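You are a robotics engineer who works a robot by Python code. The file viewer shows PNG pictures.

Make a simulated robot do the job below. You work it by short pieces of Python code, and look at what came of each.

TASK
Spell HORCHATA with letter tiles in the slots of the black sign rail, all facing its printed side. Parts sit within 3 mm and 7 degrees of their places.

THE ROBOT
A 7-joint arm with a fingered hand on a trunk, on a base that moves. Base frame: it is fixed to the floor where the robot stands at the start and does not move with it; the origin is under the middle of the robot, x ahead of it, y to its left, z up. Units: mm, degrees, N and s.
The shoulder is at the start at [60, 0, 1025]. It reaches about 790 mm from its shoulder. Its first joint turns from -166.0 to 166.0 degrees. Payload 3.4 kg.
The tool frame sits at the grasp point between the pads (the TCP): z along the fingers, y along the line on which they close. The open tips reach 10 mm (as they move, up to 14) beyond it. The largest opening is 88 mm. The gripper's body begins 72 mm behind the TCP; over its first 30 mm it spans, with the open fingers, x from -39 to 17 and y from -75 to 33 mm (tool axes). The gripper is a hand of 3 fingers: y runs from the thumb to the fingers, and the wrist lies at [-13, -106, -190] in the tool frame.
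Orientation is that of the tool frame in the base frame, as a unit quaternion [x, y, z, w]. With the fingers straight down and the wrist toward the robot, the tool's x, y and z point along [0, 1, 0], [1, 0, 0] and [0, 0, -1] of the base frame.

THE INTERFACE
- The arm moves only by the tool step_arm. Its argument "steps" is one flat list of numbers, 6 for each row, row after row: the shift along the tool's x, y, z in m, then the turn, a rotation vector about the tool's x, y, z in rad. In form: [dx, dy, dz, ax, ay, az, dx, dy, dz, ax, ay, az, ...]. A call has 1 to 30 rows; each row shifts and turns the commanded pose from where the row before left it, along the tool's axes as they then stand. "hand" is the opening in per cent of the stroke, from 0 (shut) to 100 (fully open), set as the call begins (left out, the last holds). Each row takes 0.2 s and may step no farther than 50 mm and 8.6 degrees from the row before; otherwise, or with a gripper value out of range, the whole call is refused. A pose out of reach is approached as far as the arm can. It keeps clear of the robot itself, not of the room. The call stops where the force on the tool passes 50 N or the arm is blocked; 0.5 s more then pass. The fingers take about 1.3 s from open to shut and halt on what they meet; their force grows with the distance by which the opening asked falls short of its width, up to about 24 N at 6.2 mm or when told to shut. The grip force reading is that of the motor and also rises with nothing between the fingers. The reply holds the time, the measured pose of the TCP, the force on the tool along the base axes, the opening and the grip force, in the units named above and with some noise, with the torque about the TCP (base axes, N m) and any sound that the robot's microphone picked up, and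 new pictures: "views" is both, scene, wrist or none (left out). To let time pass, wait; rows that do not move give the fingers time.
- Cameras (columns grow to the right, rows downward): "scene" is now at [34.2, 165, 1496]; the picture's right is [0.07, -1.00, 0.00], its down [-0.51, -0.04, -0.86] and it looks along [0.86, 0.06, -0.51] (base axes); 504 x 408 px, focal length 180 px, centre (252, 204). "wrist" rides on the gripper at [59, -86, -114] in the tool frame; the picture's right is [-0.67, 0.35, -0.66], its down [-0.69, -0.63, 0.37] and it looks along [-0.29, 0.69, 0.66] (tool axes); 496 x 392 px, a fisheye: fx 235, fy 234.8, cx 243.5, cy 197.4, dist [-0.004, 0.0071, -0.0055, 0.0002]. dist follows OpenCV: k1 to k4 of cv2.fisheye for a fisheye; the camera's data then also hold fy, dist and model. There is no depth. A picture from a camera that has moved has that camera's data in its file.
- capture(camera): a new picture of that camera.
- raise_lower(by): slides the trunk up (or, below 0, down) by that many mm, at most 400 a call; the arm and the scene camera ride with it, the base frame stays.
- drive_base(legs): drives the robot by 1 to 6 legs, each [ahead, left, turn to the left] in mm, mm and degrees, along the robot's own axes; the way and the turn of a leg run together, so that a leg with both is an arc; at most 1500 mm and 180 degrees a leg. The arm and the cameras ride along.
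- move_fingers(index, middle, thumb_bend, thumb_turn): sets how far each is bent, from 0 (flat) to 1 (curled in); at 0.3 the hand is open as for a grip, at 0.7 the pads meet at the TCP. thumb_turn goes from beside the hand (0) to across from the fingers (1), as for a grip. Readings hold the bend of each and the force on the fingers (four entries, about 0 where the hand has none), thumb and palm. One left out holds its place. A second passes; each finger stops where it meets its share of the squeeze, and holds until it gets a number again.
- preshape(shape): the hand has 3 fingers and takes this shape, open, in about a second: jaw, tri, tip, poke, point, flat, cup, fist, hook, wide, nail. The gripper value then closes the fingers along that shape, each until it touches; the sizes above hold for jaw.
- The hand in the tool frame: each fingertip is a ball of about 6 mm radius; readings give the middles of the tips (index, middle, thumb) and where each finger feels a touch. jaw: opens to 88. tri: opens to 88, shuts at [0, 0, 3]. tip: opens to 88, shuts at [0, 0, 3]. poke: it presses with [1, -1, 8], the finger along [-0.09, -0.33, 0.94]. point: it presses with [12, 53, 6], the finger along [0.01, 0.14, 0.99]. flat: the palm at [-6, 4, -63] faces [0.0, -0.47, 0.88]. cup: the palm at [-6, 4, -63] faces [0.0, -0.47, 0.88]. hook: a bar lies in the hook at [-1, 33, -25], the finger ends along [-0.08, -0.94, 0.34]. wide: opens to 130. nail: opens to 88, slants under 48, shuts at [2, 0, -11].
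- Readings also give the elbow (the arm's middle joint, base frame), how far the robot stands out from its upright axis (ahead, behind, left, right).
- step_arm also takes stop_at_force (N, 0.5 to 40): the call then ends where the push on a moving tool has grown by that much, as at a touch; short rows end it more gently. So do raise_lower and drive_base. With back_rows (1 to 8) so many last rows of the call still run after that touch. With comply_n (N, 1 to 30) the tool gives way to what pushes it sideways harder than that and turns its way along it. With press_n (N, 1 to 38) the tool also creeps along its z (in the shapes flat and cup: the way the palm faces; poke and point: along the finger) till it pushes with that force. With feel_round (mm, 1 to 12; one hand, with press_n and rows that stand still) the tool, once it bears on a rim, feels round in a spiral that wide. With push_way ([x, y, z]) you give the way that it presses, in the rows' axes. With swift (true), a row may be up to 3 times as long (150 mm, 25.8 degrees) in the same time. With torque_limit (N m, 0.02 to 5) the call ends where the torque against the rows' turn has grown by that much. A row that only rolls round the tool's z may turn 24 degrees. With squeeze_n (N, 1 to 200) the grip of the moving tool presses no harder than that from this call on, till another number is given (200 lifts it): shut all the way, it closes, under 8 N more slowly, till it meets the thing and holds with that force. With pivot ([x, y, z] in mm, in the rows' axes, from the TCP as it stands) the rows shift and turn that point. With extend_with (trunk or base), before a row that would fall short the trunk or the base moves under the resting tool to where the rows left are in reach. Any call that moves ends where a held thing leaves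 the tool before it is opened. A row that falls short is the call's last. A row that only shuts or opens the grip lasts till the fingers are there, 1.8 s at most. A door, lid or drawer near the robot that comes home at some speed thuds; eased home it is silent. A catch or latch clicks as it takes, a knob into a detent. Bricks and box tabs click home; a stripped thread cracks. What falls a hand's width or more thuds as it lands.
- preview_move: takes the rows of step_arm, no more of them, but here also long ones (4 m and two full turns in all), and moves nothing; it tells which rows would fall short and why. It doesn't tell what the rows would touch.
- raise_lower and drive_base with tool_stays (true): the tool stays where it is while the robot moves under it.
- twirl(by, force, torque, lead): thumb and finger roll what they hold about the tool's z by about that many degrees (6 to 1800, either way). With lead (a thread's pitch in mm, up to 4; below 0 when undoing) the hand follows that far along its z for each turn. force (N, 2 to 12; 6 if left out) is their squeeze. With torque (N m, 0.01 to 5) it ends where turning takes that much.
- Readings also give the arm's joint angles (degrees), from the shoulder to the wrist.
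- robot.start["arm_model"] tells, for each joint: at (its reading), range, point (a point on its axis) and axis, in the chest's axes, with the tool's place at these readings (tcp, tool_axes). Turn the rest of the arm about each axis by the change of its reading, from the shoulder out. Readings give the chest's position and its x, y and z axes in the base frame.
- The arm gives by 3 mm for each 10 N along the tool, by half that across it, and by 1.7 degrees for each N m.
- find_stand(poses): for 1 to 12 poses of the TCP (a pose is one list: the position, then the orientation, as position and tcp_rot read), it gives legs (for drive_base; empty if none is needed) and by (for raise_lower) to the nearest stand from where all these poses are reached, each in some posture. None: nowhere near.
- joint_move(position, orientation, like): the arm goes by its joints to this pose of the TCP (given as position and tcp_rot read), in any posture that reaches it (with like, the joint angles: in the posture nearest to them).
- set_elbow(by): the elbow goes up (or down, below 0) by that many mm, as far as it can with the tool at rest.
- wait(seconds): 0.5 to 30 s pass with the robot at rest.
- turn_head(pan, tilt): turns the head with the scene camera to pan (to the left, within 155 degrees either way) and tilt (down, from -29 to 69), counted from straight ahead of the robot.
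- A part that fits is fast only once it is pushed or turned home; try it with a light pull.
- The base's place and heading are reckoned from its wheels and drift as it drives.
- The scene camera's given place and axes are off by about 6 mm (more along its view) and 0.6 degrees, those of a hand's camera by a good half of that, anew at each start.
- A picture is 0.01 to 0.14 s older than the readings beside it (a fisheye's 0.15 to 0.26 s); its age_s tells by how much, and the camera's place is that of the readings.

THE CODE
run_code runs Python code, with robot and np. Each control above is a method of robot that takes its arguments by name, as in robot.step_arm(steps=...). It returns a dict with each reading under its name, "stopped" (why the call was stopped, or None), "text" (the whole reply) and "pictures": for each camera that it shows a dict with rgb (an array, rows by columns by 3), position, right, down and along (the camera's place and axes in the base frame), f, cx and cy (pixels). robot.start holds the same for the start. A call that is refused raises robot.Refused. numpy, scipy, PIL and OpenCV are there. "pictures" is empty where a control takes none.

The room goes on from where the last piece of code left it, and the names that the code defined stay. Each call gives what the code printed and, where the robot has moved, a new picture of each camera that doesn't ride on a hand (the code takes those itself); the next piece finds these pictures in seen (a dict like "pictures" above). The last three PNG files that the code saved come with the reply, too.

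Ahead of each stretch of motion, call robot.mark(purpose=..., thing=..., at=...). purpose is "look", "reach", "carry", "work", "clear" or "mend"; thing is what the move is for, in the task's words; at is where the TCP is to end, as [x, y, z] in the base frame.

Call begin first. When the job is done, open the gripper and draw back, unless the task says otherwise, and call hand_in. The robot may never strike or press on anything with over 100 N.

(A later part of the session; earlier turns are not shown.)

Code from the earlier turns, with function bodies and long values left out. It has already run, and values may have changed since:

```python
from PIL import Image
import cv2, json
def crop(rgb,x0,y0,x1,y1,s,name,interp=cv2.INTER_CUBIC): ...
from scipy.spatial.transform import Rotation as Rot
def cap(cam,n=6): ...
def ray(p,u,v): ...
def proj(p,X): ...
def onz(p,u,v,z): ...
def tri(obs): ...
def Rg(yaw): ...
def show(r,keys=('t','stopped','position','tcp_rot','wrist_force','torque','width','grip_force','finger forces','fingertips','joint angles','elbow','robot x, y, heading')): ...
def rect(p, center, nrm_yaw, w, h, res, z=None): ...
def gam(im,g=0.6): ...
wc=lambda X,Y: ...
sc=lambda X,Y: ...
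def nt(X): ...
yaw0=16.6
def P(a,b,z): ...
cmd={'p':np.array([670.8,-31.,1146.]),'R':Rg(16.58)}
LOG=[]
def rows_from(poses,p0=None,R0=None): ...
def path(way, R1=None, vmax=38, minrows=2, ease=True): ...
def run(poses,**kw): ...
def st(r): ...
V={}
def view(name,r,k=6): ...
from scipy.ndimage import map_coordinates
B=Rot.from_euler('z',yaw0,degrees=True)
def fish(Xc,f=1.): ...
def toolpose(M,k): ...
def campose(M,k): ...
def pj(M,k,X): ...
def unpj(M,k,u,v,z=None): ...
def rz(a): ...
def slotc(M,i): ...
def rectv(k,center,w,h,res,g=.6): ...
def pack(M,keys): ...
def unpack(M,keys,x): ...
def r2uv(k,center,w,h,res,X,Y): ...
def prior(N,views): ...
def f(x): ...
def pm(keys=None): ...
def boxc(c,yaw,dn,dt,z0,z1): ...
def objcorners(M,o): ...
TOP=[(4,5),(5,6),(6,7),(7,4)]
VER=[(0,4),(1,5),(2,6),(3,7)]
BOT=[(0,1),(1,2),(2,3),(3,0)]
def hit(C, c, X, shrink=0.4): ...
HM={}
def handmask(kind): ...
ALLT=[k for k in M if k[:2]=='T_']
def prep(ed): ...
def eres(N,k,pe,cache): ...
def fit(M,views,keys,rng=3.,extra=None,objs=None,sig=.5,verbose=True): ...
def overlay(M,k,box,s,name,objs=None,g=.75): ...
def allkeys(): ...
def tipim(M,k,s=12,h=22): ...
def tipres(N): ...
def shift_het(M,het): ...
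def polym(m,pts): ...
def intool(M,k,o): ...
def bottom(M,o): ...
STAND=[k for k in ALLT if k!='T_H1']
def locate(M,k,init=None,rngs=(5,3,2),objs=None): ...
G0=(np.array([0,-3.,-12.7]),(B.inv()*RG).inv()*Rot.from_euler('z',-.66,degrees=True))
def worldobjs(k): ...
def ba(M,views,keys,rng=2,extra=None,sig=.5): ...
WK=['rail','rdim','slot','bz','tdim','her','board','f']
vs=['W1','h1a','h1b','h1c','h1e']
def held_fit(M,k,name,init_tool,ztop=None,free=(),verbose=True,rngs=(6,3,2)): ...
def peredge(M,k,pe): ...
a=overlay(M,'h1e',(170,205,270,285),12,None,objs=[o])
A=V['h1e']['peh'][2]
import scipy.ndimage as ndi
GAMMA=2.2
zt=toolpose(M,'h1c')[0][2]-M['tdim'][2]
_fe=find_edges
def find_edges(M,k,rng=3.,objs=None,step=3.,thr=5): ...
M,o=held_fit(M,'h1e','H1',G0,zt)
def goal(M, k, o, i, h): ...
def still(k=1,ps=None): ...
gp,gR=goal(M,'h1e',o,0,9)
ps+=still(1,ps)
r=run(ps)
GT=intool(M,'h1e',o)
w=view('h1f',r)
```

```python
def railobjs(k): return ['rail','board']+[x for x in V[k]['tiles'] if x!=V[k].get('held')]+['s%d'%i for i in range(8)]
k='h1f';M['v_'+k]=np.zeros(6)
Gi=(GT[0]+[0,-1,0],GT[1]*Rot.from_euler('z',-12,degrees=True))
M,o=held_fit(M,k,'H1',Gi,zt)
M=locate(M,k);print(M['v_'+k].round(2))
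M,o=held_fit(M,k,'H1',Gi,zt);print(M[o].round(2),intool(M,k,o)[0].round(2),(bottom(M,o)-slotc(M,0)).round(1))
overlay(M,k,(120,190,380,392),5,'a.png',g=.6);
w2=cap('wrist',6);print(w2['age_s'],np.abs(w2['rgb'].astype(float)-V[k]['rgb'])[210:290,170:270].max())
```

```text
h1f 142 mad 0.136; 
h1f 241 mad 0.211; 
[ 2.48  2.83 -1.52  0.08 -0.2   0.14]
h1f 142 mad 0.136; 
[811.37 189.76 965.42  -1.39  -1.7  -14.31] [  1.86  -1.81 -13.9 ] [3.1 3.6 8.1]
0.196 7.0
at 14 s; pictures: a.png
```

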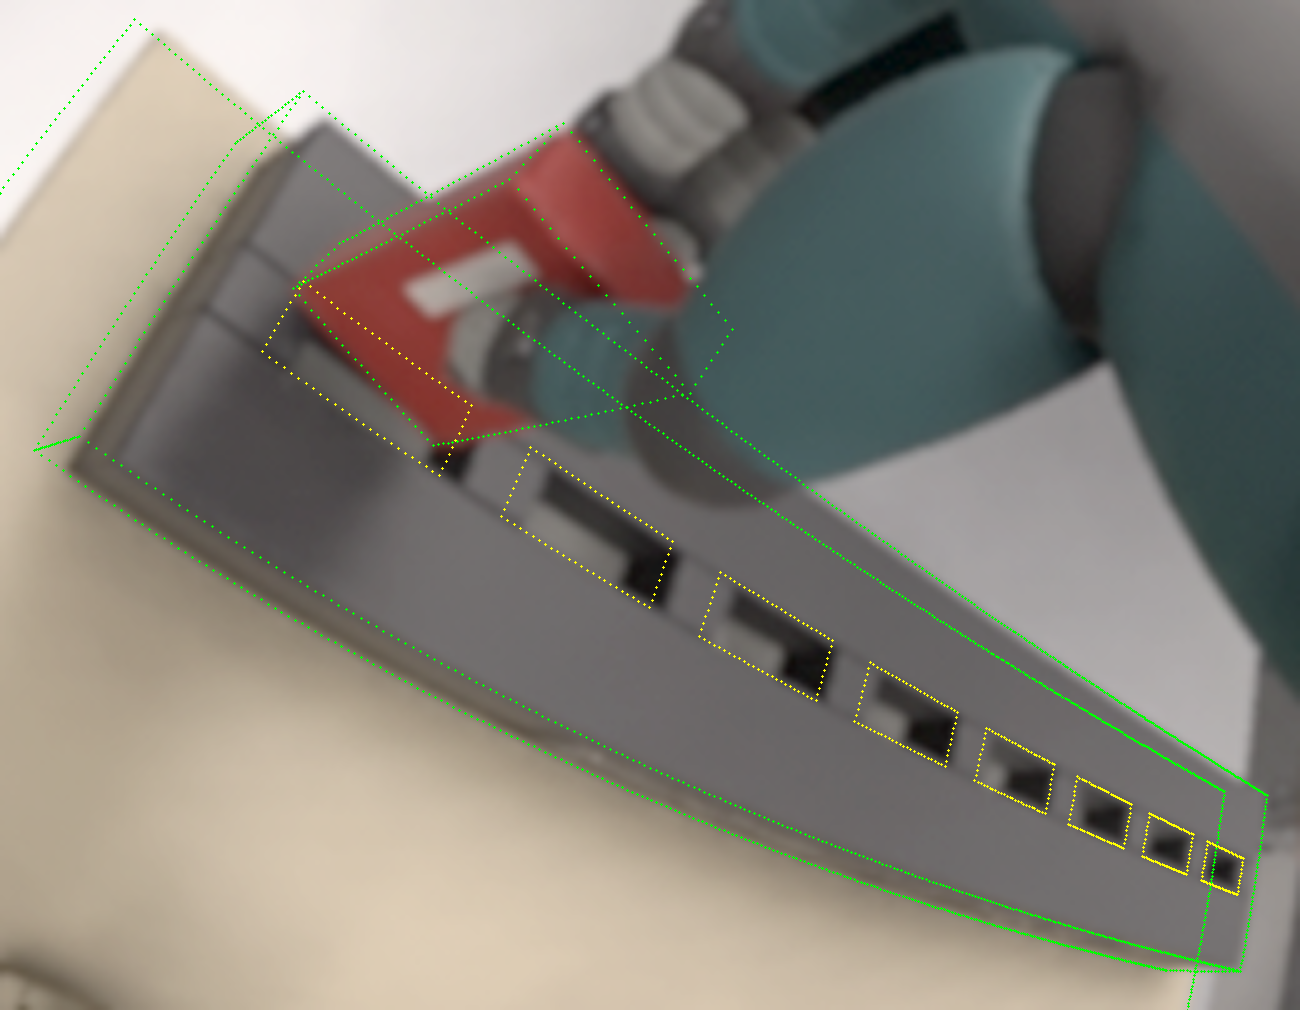

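```python
def prior(N,views):
    return np.concatenate([N['her']/.4,N['het']/3,(N['f']-1)/.002]+[N['v_'+k]/PS for k in views])
PS=np.array([8,8,8,1,1,1.])
M=locate(M,'h1f',np.array([2.5,8.5,-2,0,0,0.]),rngs=(5,4,3,2));print(M['v_h1f'].round(2))
PS=np.array([.9,.9,.9,.15,.15,.15])
vs=['W1','h1a','h1b','h1c','h1e','h1f']
for i in range(2): M=ba(M,vs,WK+['T_'+k for k in('H1','C','O','H2','A1','E','N')]+['v_'+k for k in vs])
pm([k for k in M if k[0]!='G'])
zt=toolpose(M,'h1c')[0][2]-M['tdim'][2];M['th']=np.array([M['tdim'][2]-M['bz'][0]]);print(zt,M['th'])
M,o=held_fit(M,'h1e','H1',(np.array([0,-2,zt]),G0[1]),zt);print(M[o].round(2),intool(M,'h1e',o)[0].round(2))
k='h1f';Gi=(np.array([2,-3.5,zt]),Gi[1]);M,o=held_fit(M,k,'H1',Gi,zt);print(M[o].round(2),intool(M,k,o)[0].round(2),(bottom(M,o)-slotc(M,0)).round(1))
overlay(M,k,(120,190,380,392),5,'a.png',g=.6);
```

```text
h1f 268 mad 0.182; 
[ 2.06  7.41 -2.02 -0.28 -0.81  0.  ]
[('W1', np.float64(0.127)), ('h1a', np.float64(0.097)), ('h1b', np.float64(0.091)), ('h1c', np.float64(0.116)), ('h1e', np.float64(0.111)), ('h1f', np.float64(0.125))]
[('W1', np.float64(0.124)), ('h1a', np.float64(0.101)), ('h1b', np.float64(0.09)), ('h1c', np.float64(0.117)), ('h1e', np.float64(0.113)), ('h1f', np.float64(0.135))]
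rail [805.3    2.68  -0.39 899.88]
rdim [419.44  70.02]
slot [50.04 36.27 14.01 -0.08  0.49]
bz [870.11]
tdim [ 33.04  11.23 930.09]
her [ 0.21 -0.06  0.03]
het [-0.58  5.16  1.1 ]
board [ 564.51  850.36 -235.4   244.43   -0.21]
f [1.]
T_H1 [ 678.05 -156.12   -1.28]
T_C [ 603.19 -156.12   -0.02]
T_O [678.83 -76.44   0.07]
T_H2 [603.97 -75.94   0.03]
T_A1 [679.23   3.45  -0.74]
T_E [604.21   3.5    0.19]
T_N [679.73  83.09  -0.38]
T_A2 [604.86  86.42   0.  ]
T_R [681.56 167.42   0.  ]
T_T [605.36 167.42   0.  ]
v_W1 [ 0.46  1.41 -2.03 -0.04 -0.07 -0.04]
v_h1a [-1.33  0.25  0.47  0.03 -0.12 -0.07]
v_h1b [ 0.45 -1.16  0.59  0.01  0.09 -0.06]
v_h1c [ 0.27 -0.37  0.92  0.04  0.21  0.1 ]
v_h1d [-0.03  0.11 -1.4  -0.    0.32  0.1 ]
th [61.26]
v_h1e [-0.44 -1.32  0.16 -0.01  0.01  0.01]
v_h1f [-0.12  1.5  -0.11 -0.04 -0.18  0.09]
-15.166285736116151 [59.97284501]
h1e 136 mad 0.107; 
[ 691.75 -146.7   989.48   -0.44   -0.67    2.84] [  0.59  -1.81 -15.33]
h1f 142 mad 0.154; 
[807.8  189.13 968.52  -1.54  -1.61 -14.35] [  2.47  -2.85 -15.58] [2.8 9.  8.7]
at 14 s; pictures: a.png
```

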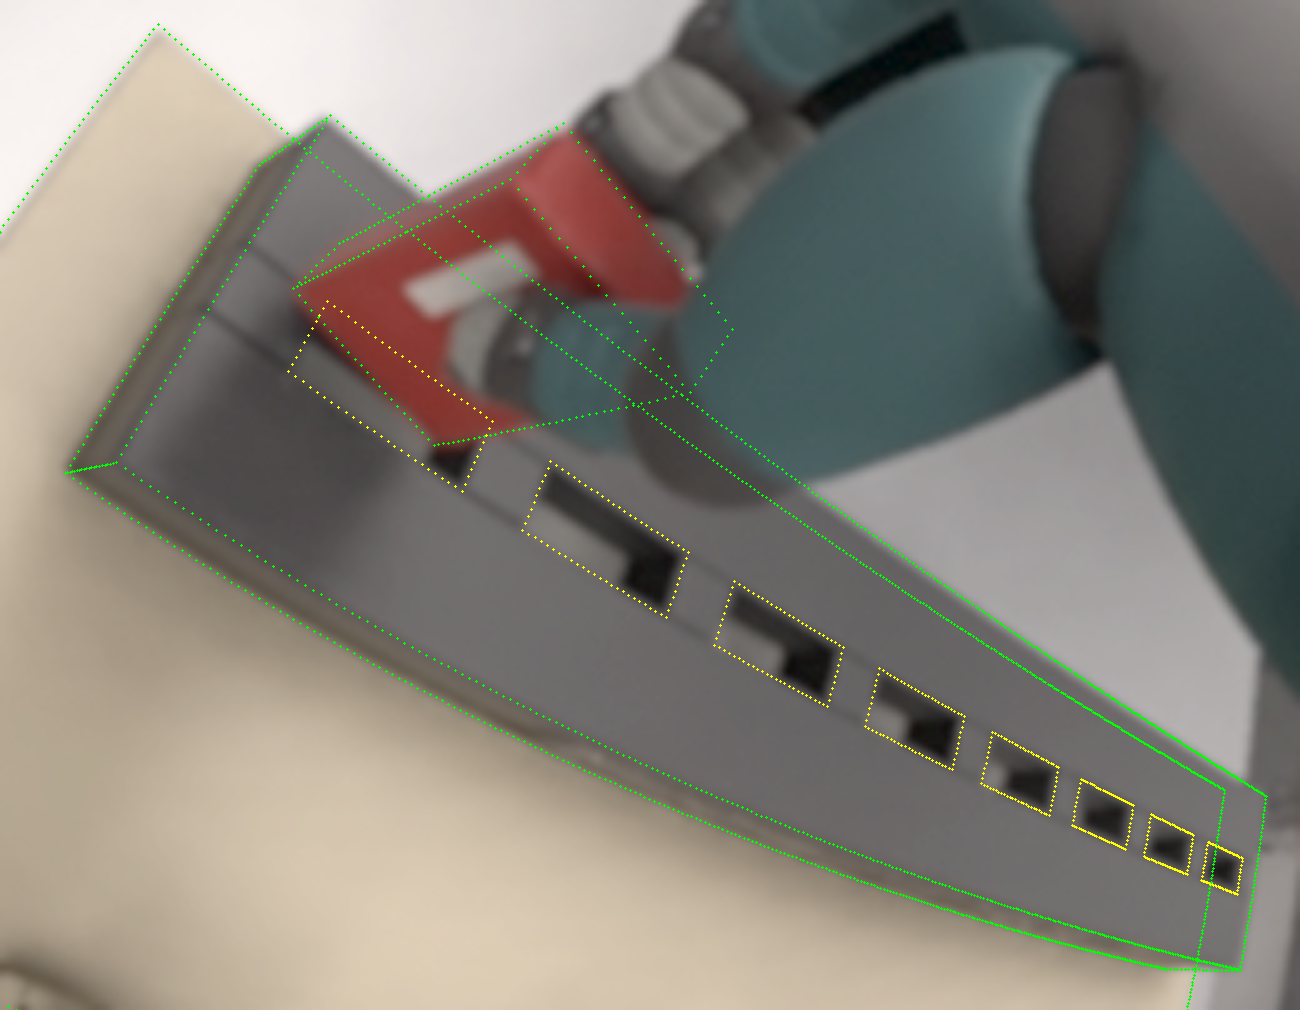

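```python
gp,gR=goal(M,'h1f',o,0,4);print(nt(gp));GT=intool(M,'h1f',o)
ps=path([gp+[0,0,3],gp],gR,minrows=4);ps+=still(1,ps)
r=run(ps);st(r)
def look(k,r,name,GT,slot,vinit=None,box=(140,190,290,320)):
    global M
    w=view(k,r);w['mask']='shut';w['tiles']=list(STAND)
    M['v_'+k]=np.zeros(6) if vinit is None else vinit.copy()
    M,o=held_fit(M,k,name,GT,zt,verbose=False)
    M=locate(M,k,vinit,rngs=(4,3,2));M,o=held_fit(M,k,name,GT,zt)
    print('view',M['v_'+k].round(2),'tile rot',M[o][3:].round(2),'in tool',intool(M,k,o)[0].round(2),'foot-slot',(bottom(M,o)-slotc(M,slot)).round(1))
    overlay(M,k,box,8,'a.png',objs=['rail',o]+['s%d'%i for i in range(8)],g=.7)
    return o
o=look('h1g',r,'H1',GT,0,M['v_h1f'])
```

```text
[809.1 175.3 948.2]
t 15.2 pos [811.1 174.9 948.9] cmd [809.1 175.3 948.2] rot(n,t,z) [1.8 2.4 9.9] F [ 0.3 -0.2 -0.9] Tq [-0.01, -0.02, 0.0] w 5.3 g 15.8 ff [9.7, 5.5, 0.1, 0.0, 15.1, 0.0] tips [[4.8, 7.1, 2.9], [-8.5, 4.3, 2.7], [1.7, -13.0, 2.3]] J [-17.8, 36.2, -3.6, 73.6, 1.2, 35.4, 5.5] None
h1g 208 mad 0.158; 
h1g 145 mad 0.153; 
view [-1.41  0.56  1.72 -0.06 -0.13 -0.47] tile rot [-0.83  0.95 -0.18] in tool [  2.35  -2.6  -16.08] foot-slot [-2.  -1.9  6.3]
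at 15 s; pictures: scene, a.png
```

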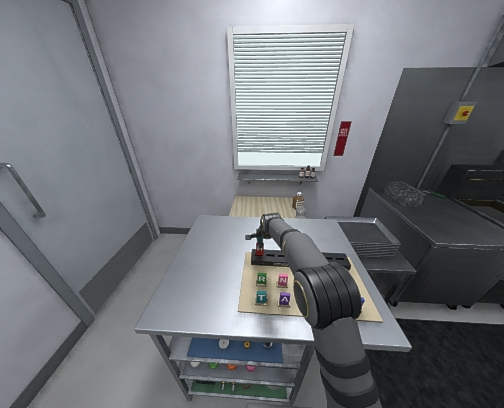

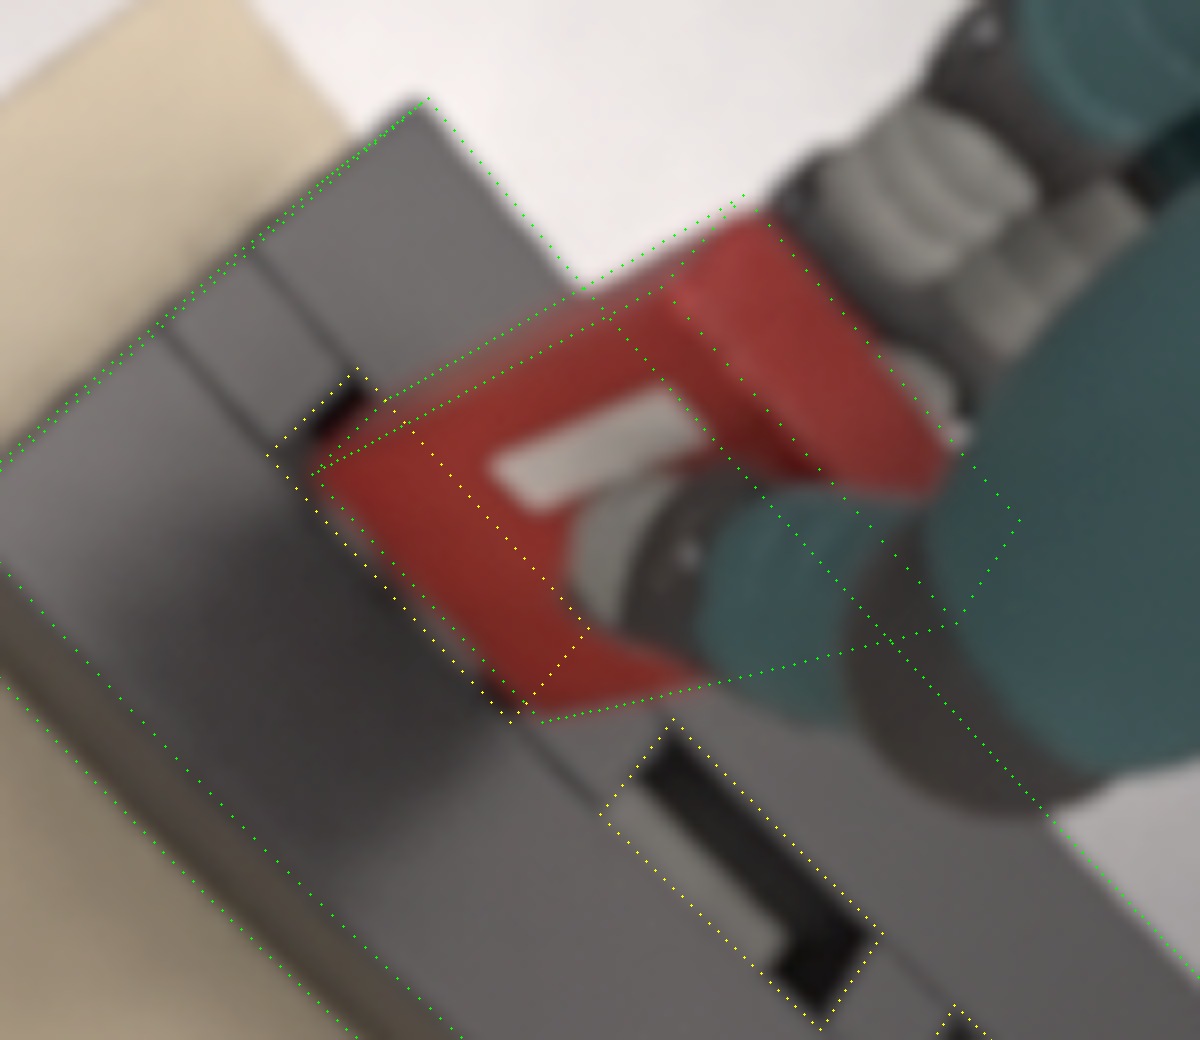

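```python
p0=cmd['p']+P(1.3,1.5,0)
robot.mark(purpose='carry',thing='letter tile H',at=[float(x) for x in p0-[0,0,35]])
ps=[(p0-[0,0,1],cmd['R'])]+[(p0-[0,0,z],cmd['R']) for z in(5,10,15,20,25,29,32,34,36,38)]
r=run(ps,stop_at_force=3);st(r);print(r['text'][:400])
GT=intool(M,'h1g',o)
o=look('h1h',r,'H1',GT,0)
```

```text
STOPPED stopped in row 5: the force on the tool changed by as much as was asked; the commanded pose now lies on the row's line, as far along as the tool got
t 16.7 pos [811.6 176.1 938.9] cmd [811.6 176.1 938.9] rot(n,t,z) [1.9 2.4 9.9] F [ 0.7  0.7 -0.9] Tq [0.0, -0.03, -0.02] w 5.3 g 15.9 ff [10.3, 5.0, 0.0, 0.0, 15.3, 0.0] tips [[4.8, 7.1, 2.9], [-8.2, 6.0, 3.3], [1.1, -12.6, 1.8]] J [-17.9, 37.2, -3.6, 73.6, 1.1, 34.5, 5.7] stopped in row 5: the force on the tool changed by as much as was asked; the commanded pose now lies on the row's line, as far along as the tool got
t: 16.7
position: [727.5, 400.6, 938.9]
tcp_rot: [0.526, 0.85, -0.007, -0.026]
wrist_force: [0.5, 0.9, -0.9]
torque: [0.0, -0.03, -0.02]
width: 5.3
grip_force: 15.9
shape: jaw
bend: [0.69, 0.7, 0.64, 1.0]
finger forces: [10.3, 5.0, 0.0, 0.0, 15.3, 0.0]
fingertips: [[4.8, 7.1, 2.9], [-8.2, 6.0, 3.3], [1.1, -12.6, 1.8]]
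touch: [[4.3, 4.2, 3.4], [-7.4, 1.8, 3.0], [0.8, -8.8, 1.7]]
joint angles: [-17.
h1h 215 mad 0.152; 
h1h 73 mad 0.175; 
view [-2.35  1.3   1.88 -0.03 -0.1  -0.02] tile rot [1.06 2.   0.51] in tool [  1.2   -2.33 -15.64] foot-slot [-1.1  0.5 -3.3]
at 17 s; pictures: scene, a.png
```

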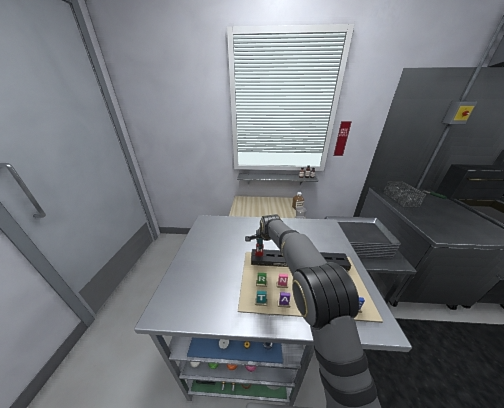

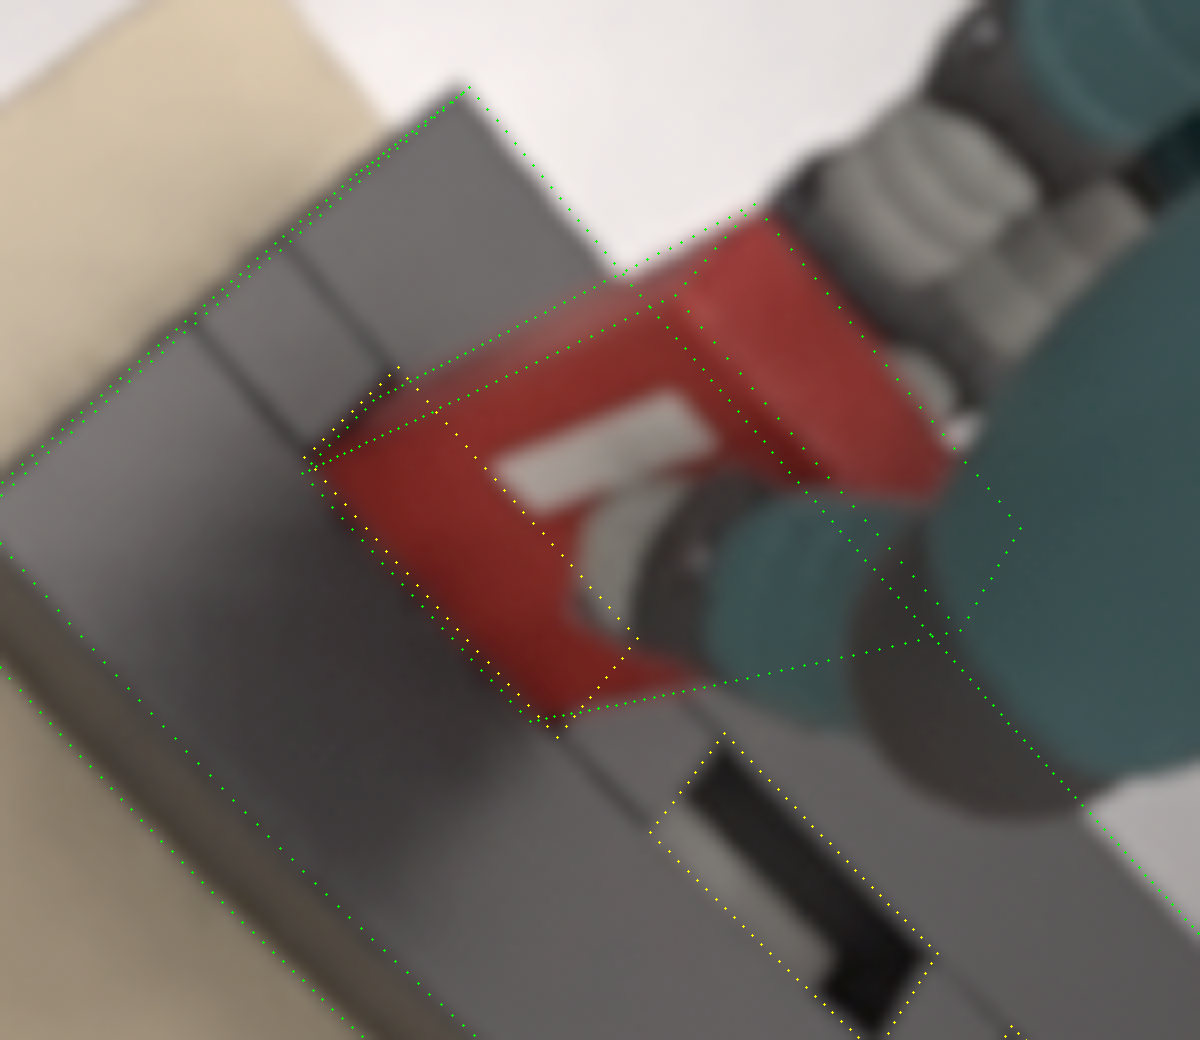

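```python
p0=cmd['p'].copy()
ps=[(p0-[0,0,z],cmd['R']) for z in(4,9,14,19,23,26,28,30)]
r=run(ps,stop_at_force=5);st(r)
o=look('h1i',r,'H1',intool(M,'h1h',o),0)
```

```text
STOPPED stopped in row 6: the force on the tool changed by as much as was asked; the commanded pose now lies on the row's line, as far along as the tool got
t 18.4 pos [812.4 176.8 925.4] cmd [812.4 176.8 925.4] rot(n,t,z) [1.9 2.4 9.9] F [-1.7  0.4  1.5] Tq [0.0, 0.04, -0.07] w 5.6 g 15.7 ff [10.5, 3.6, 0.1, 0.0, 16.0, 0.0] tips [[5.6, 6.7, 3.3], [-10.6, 5.1, 2.4], [0.8, -13.8, 2.5]] J [-18.0, 38.2, -3.6, 74.7, 1.1, 32.3, 5.9] stopped in row 6: the force on the tool changed by as much as was asked; the commanded pose now lies on the row's line, as far along as the tool got
h1i 206 mad 0.15; 
h1i 41 mad 0.274; 
view [-3.43  1.57  0.98  0.02 -0.06 -0.06] tile rot [-1.75 -1.56  1.12] in tool [  1.84  -2.99 -15.09] foot-slot [  1.6  -0.9 -18.2]
at 18 s; pictures: scene, a.png
```

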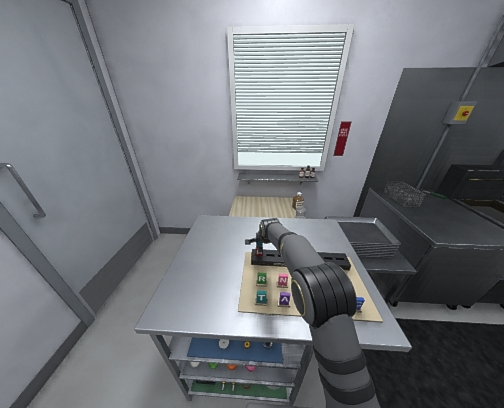

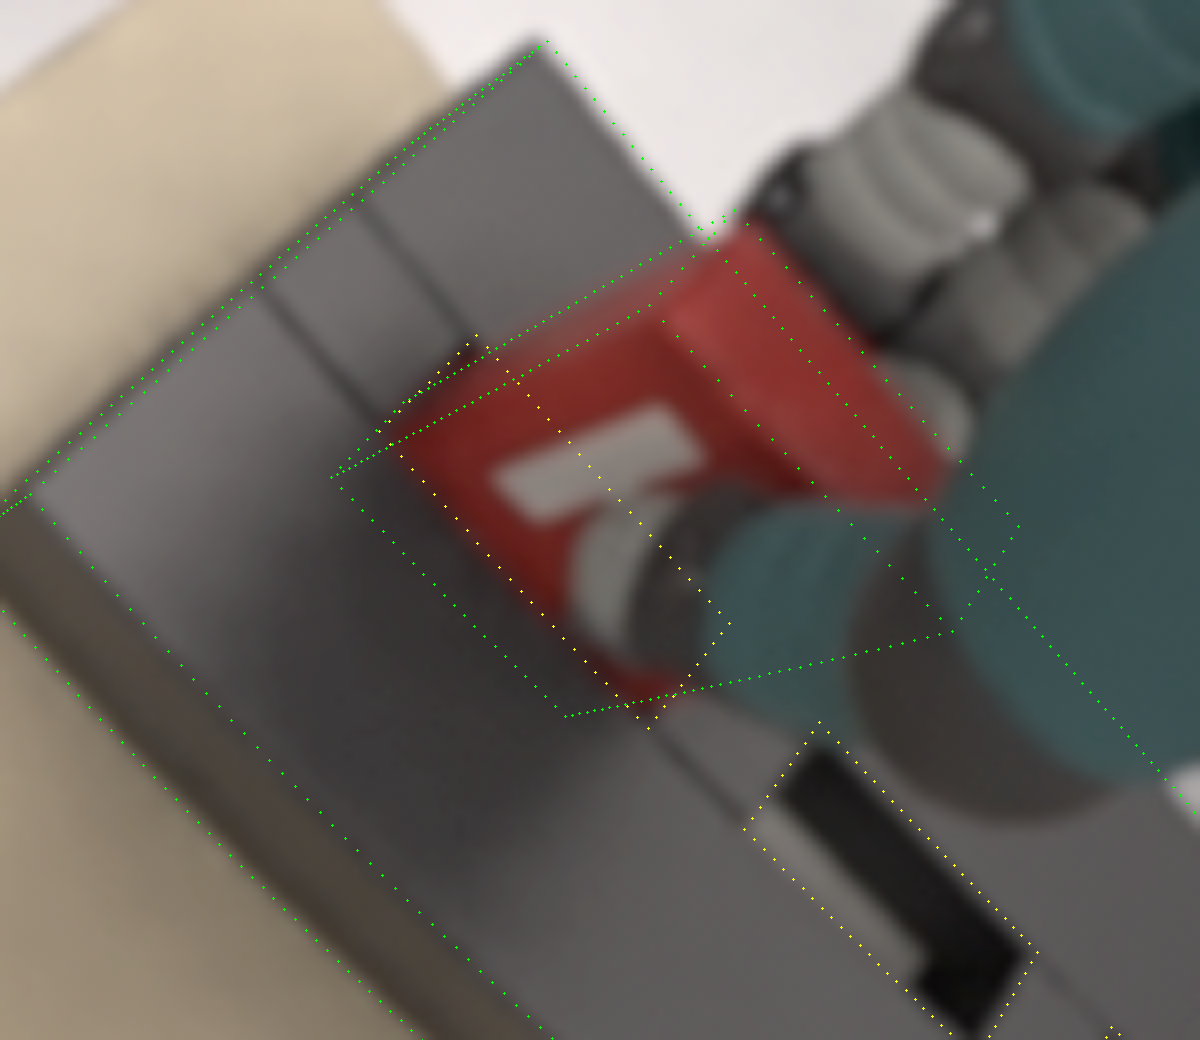

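```python
for k,uv in(('h1i',(925,955)),('h1g',(790,938)),('h1f',(842,890))):
    C=objcorners(M,'s1')[6];u=np.array(uv)/8+[139.5,189.5]
    ds=np.arange(0,31,.5);e=[np.linalg.norm(pj(M,k,C-[0,0,d])-u) for d in ds];print(k,ds[np.argmin(e)],np.min(e).round(2))
crop(gam(V['h1f']['rgb'],.55),210,270,330,360,10,'b.png')
print(LOG[-1]['text'])
```

```text
h1i 18.0 0.26
h1g 17.0 0.21
h1f 18.0 0.21
t: 18.4
position: [728.0, 401.5, 925.4]
tcp_rot: [0.526, 0.85, -0.007, -0.026]
wrist_force: [-1.7, -0.1, 1.5]
torque: [0.0, 0.04, -0.07]
width: 5.6
grip_force: 15.7
shape: jaw
bend: [0.7, 0.71, 0.63, 1.0]
finger forces: [10.5, 3.6, 0.1, 0.0, 16.0, 0.0]
fingertips: [[5.6, 6.7, 3.3], [-10.6, 5.1, 2.4], [0.8, -13.8, 2.5]]
touch: [[6.5, 3.8, 3.1], [-9.5, 1.3, 2.3], [0.0, -9.1, 1.8]]
joint angles: [-18.0, 38.2, -3.6, 74.7, 1.1, 32.3, 5.9]
elbow: [393.9, 186.9, 1206.6]
joints allow a turn about the tool's z of: [70.0, -60.0]
trunk travel left (down, up): [-498.0, 92.0]
robot x, y, heading: [177.4, 62.0, 16.5]
stands out: [666.0, 274.0, 263.0, 276.0]
chest position: [177.7, 62.9, 1024.8]
chest axes: [[0.9584, 0.2855, 0.0003], [-0.2855, 0.9584, -0.0008], [-0.0005, 0.0007, 1.0]]
head pan, tilt: [4.0, 30.9]
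stopped in row 6: the force on the tool changed by as much as was asked; the commanded pose now lies on the row's line, as far along as the tool got
at 18 s; pictures: b.png
```

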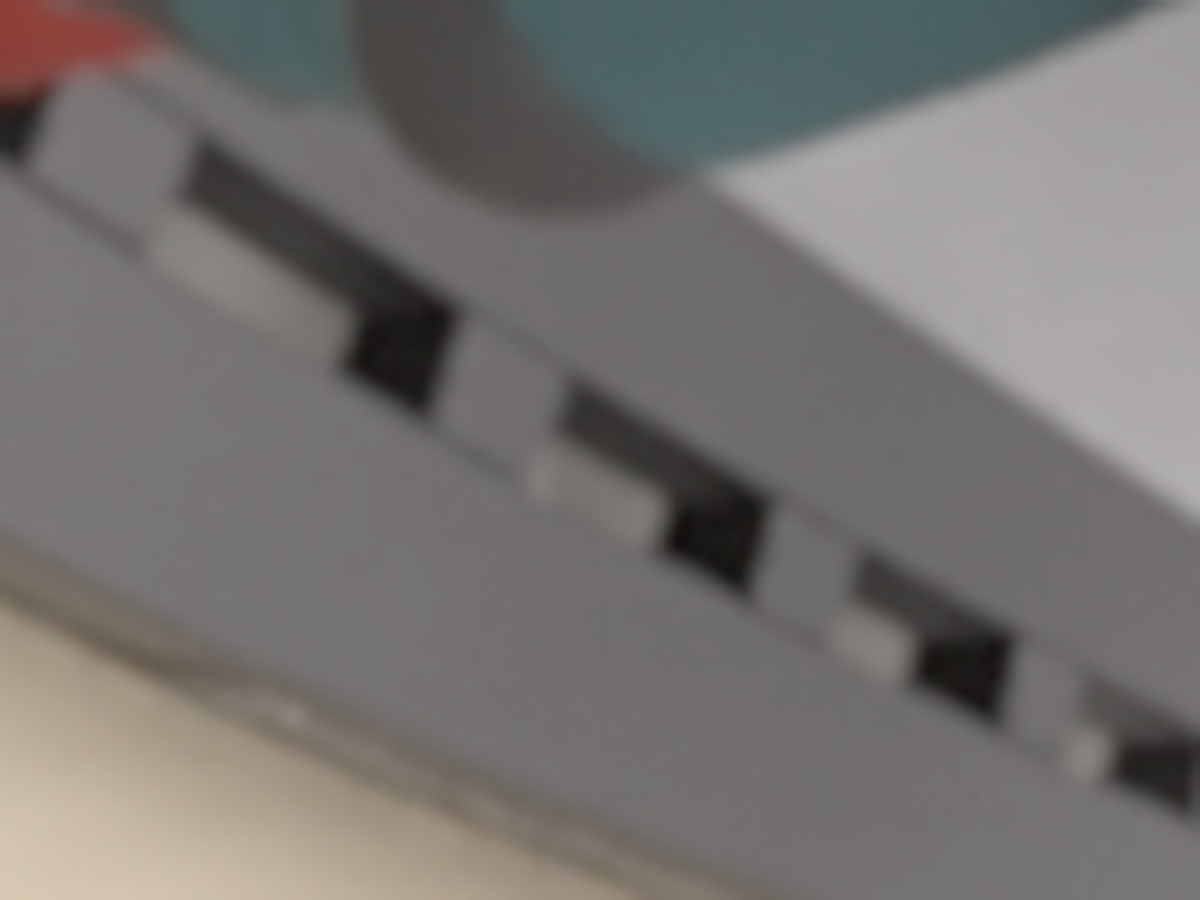

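```python
def run(poses,**kw):
    start=(cmd['p'].copy(),cmd['R'])
    r=robot.step_arm(steps=rows_from(poses),**kw)
    if r['stopped'] is None: cmd['p'],cmd['R']=poses[-1][0].copy(),poses[-1][1]
    else:
        pts=[start]+list(poses);x=np.array(r['position'])-P(1.5,-.6,0);best=None
        for (a,Ra),(b,Rb) in zip(pts[:-1],pts[1:]):
            s=np.clip((x-a)@(b-a)/max((b-a)@(b-a),1e-9),0,1);q=a+s*(b-a);d=np.linalg.norm(q-x)
            if best is None or d<best[0]: best=(d,q,Ra*Rot.from_rotvec((Ra.inv()*Rb).as_rotvec()*s))
        cmd['p'],cmd['R']=best[1],best[2];print('STOPPED',r['stopped'][:60],'off line',round(best[0],1))
    LOG.append(r);return r
cmd['p']=V['h1g']['cmd'][0]+P(1.3,1.5,0);cmd['p'][2]=925.2;cmd['R']=V['h1g']['cmd'][1]
RG=Rg(yaw0-0.4)
M['T_A2']=np.array([604.7,83.3,-.4]);M['T_R']=np.array([680.3,163,-.4]);M['T_T']=np.array([605.3,163,-.4])
for k_ in ALLT: M[k_][2]=-.4
def multi(segs,R1,vmax=42,rot_from=0.,rot_to=1.,minrows=2):
    # segs: list of Bezier control point lists, run as one eased move
    last=cmd['p'];bs=[]
    for sgm in segs:
        pts=np.array([last]+list(sgm));s=np.linspace(0,1,200);b=np.repeat(pts[None],200,0)
        while b.shape[1]>1: b=b[:,:-1]*(1-s)[:,None,None]+b[:,1:]*s[:,None,None]
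        bs.append(b[:,0]);last=pts[-1]
    b=np.vstack(bs);L=np.r_[0,np.cumsum(np.linalg.norm(np.diff(b,axis=0),axis=1))]
    N=max(minrows,int(np.ceil(L[-1]*1.5/vmax)));u=np.arange(1,N+1)/N;u=3*u**2-2*u**3;rv=(cmd['R'].inv()*R1).as_rotvec()
    sm=lambda x:(lambda y:3*y*y-2*y**3)(np.clip((x*L[-1]-rot_from)/(L[-1]-rot_from-rot_to),0,1))
    return [(np.array([np.interp(x*L[-1],L,b[:,j]) for j in range(3)]),cmd['R']*Rot.from_rotvec(rv*sm(x))) for x in u]
def arch(g,R1,up,down,ztop,vmax=42):
    a=cmd['p']+[0,0,up];b=g+[0,0,down];a2=a.copy();a2[2]=ztop;b2=b.copy();b2[2]=ztop;mid=(a2+b2)/2
    return multi([[a],[a2,a2,mid],[b2,b2,b],[g]],R1,vmax,up,down*.5)
def grasp_pose(nm): c=M['T_'+nm];return P(c[0]+0.5,c[1]+0.2,915.5)
g=grasp_pose('O')
ps=arch(g,RG,25,30,985);print([nt(p).tolist() for p,_ in ps])
robot.mark(purpose='clear',thing='letter tile H',at=[float(x) for x in cmd['p']+[0,0,40]])
r=run(still(1),hand=45);st(r)
robot.mark(purpose='reach',thing='letter tile O',at=[float(x) for x in g])
r=run(ps+still(1,ps));st(r)
def look_open(k,r,box=(0,0,330,392),s=3):
    global M
    w=view(k,r);w['mask']='half';w['tiles']=list(STAND)
    M=locate(M,k);print(M['v_'+k].round(2),toolpose(M,k)[0].round(1));overlay(M,k,box,s,'a.png')
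look_open('oa',r)
```

```text
[[810.4, 176.8, 930.9], [810.4, 176.8, 946.7], [809.3, 174.7, 970.7], [796.7, 150.4, 982.7], [780.1, 118.3, 984.6], [761.9, 83.1, 985.0], [742.9, 46.5, 985.0], [723.9, 9.8, 984.9], [705.7, -25.4, 984.3], [689.1, -57.3, 980.9], [679.6, -75.8, 961.3], [679.3, -76.2, 937.0], [679.3, -76.2, 921.2], [679.3, -76.2, 915.5]]
t 19.9 pos [812.9 176.1 925.2] cmd [810.4 176.8 925.2] rot(n,t,z) [ 1.9  2.3 10.1] F [-0.1 -0.2 -0.1] Tq [-0.01, -0.01, 0.01] w 38.8 g 0.0 ff [0.0, 0.1, 0.1, 0.0, 0.0, 0.0] tips [[6.0, 25.4, 3.0], [-10.2, 25.8, 2.4], [-0.1, -26.7, 3.9]] J [-17.9, 38.3, -3.5, 74.6, 1.1, 32.3, 5.7] None
t 23.5 pos [682.7 -77.6 914.7] cmd [679.3 -76.2 915.5] rot(n,t,z) [-0.3 -0.  -0.3] F [-0.5 -0.3  0.6] Tq [-0.03, -0.03, 0.02] w 38.8 g 0.1 ff [0.0, 0.0, 0.0, 0.0, 0.1, 0.1] tips [[6.0, 25.4, 3.0], [-9.8, 25.6, 2.2], [0.4, -25.9, 3.8]] J [13.8, 10.3, -3.0, 119.0, 34.5, 17.9, -46.3] None
oa 562 mad 0.181; 
[ 0.62 -1.32  0.47 -0.23  0.22  0.05] [680.  -77.6 916. ]
at 24 s; pictures: scene, a.png
```

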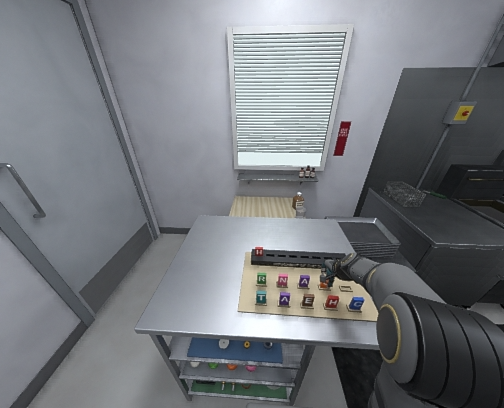

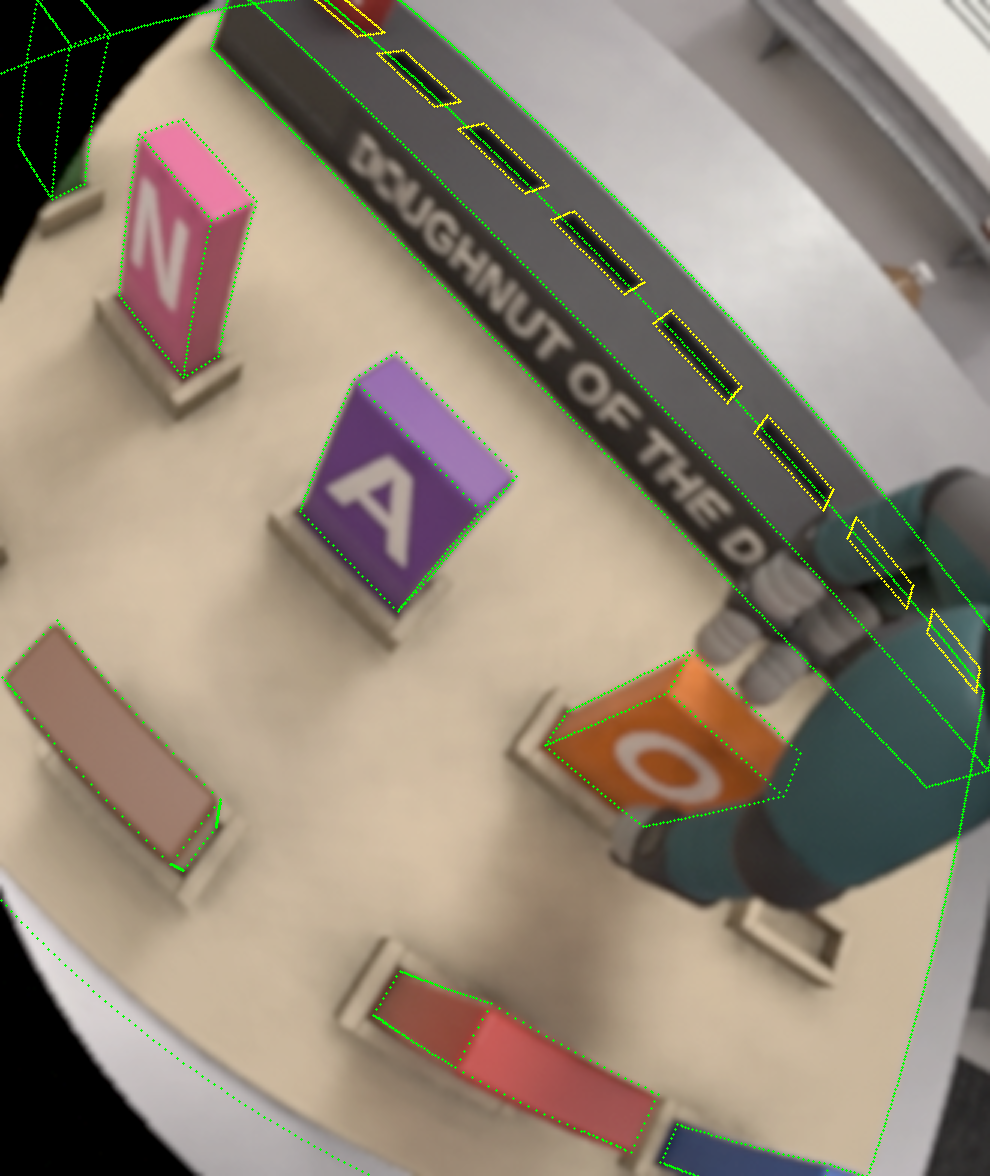

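```python
r=run(still(2),hand=8);st(r);print(r['bend'],r.get('touch'))
w=view('ob',r);w['mask']='shut';w['tiles']=list(STAND);M['v_ob']=M['v_oa'].copy()
overlay(M,'ob',(140,150,340,330),6,'a.png',objs=['T_O']);
```

```text
t 25.4 pos [682.7 -77.5 914.8] cmd [679.3 -76.2 915.5] rot(n,t,z) [-0.3 -0.  -0.3] F [-0.4 -0.3  0.5] Tq [0.04, -0.01, 0.01] w 9.7 g 10.5 ff [5.8, 4.0, 0.1, 0.0, 9.8, 0.0] tips [[5.2, 10.0, 2.8], [-8.6, 9.7, 3.6], [0.7, -10.0, 1.2]] J [13.8, 10.3, -3.0, 118.9, 34.5, 17.9, -46.3] None
[0.68, 0.67, 0.65, 1.0] [[5.6, 6.1, 3.0], [-8.9, 5.4, 3.1], [-0.1, -6.4, 2.1]]
at 25 s; pictures: scene, a.png
```

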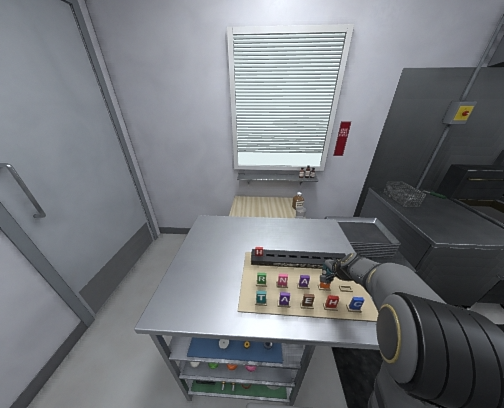

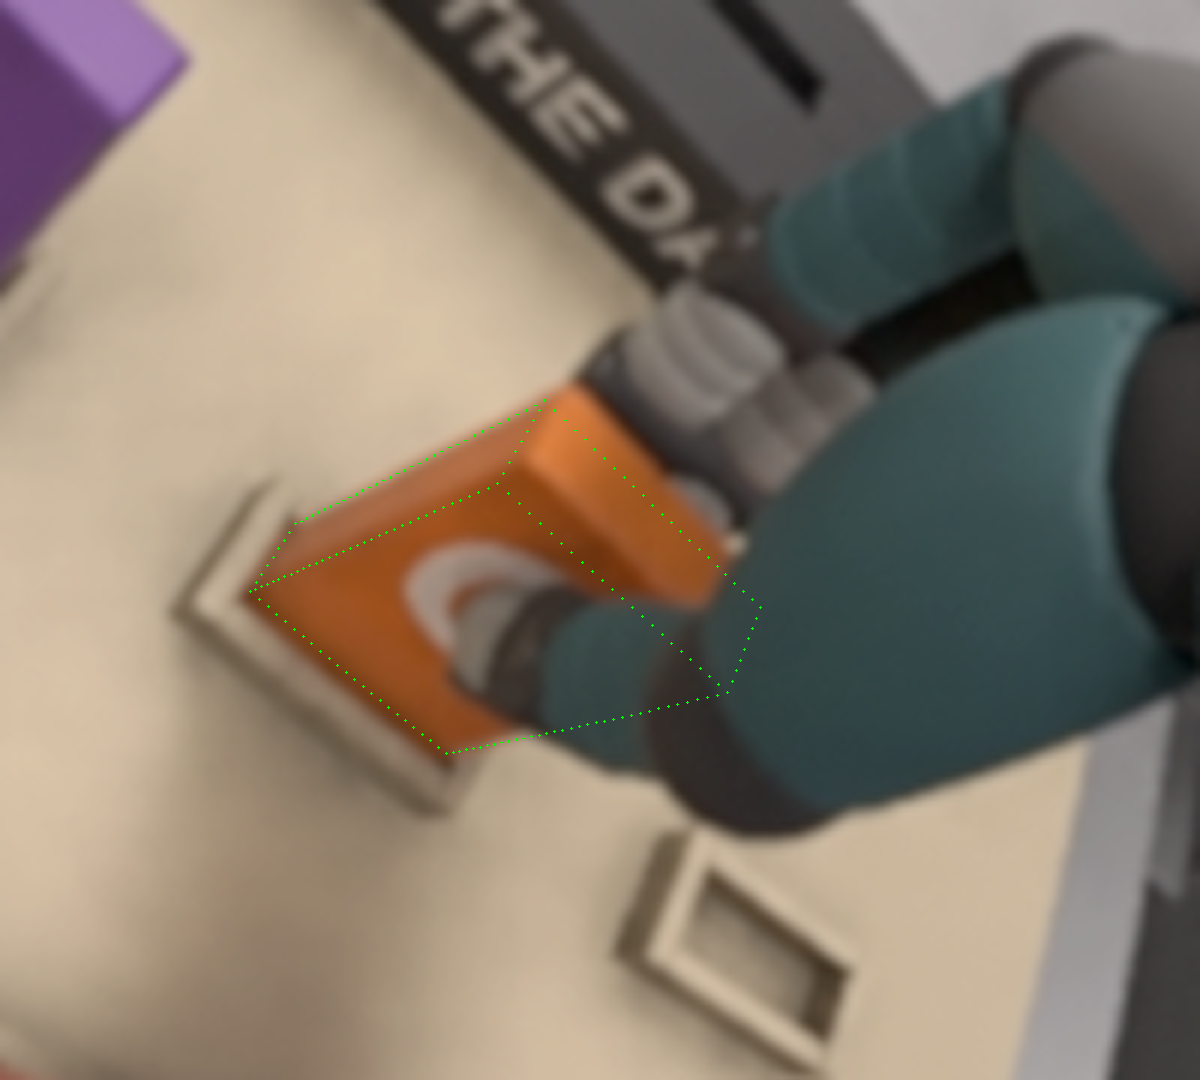

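```python
def inholder_fit(k,nm):
    global M,BOT,find_edges
    p_,R_=toolpose(M,k);c=M['T_'+nm];z=p_[2]-M['tdim'][2]
    G=(R_.inv().apply(np.array([p_[0]+1.5,c[1],M['tdim'][2]])-p_),R_.inv()*Rot.from_euler('z',c[2],degrees=True))
    fe=find_edges
    find_edges=lambda M_,k_,rng=3.,objs=None,**kw:[e for e in fe(M_,k_,rng,objs) if (e[1],e[2]) in TOP or ((e[1],e[2]) in VER and e[3]>.22)]
    try:
        V[k]['tiles']=[x for x in V[k]['tiles'] if x!='T_'+nm]
        M,o=held_fit(M,k,nm,G,z,rngs=(5,3,2))
    finally: find_edges=fe
    print('in holder: rot',M[o][3:].round(2),'in tool',intool(M,k,o)[0].round(2),'foot-holder',(bottom(M,o)-[c[0],c[1],M['bz'][0]]).round(1))
    return o,z
o,zt=inholder_fit('ob','O');STAND.remove('T_O')
overlay(M,'ob',(140,150,340,330),6,'b.png',objs=[o]);
```

```text
ob 54 mad 0.136; 
in holder: rot [ 0.41  2.32 -3.14] in tool [ -0.15   2.63 -13.96] foot-holder [ 1.4 -0.7 -0.1]
at 25 s; pictures: b.png
```

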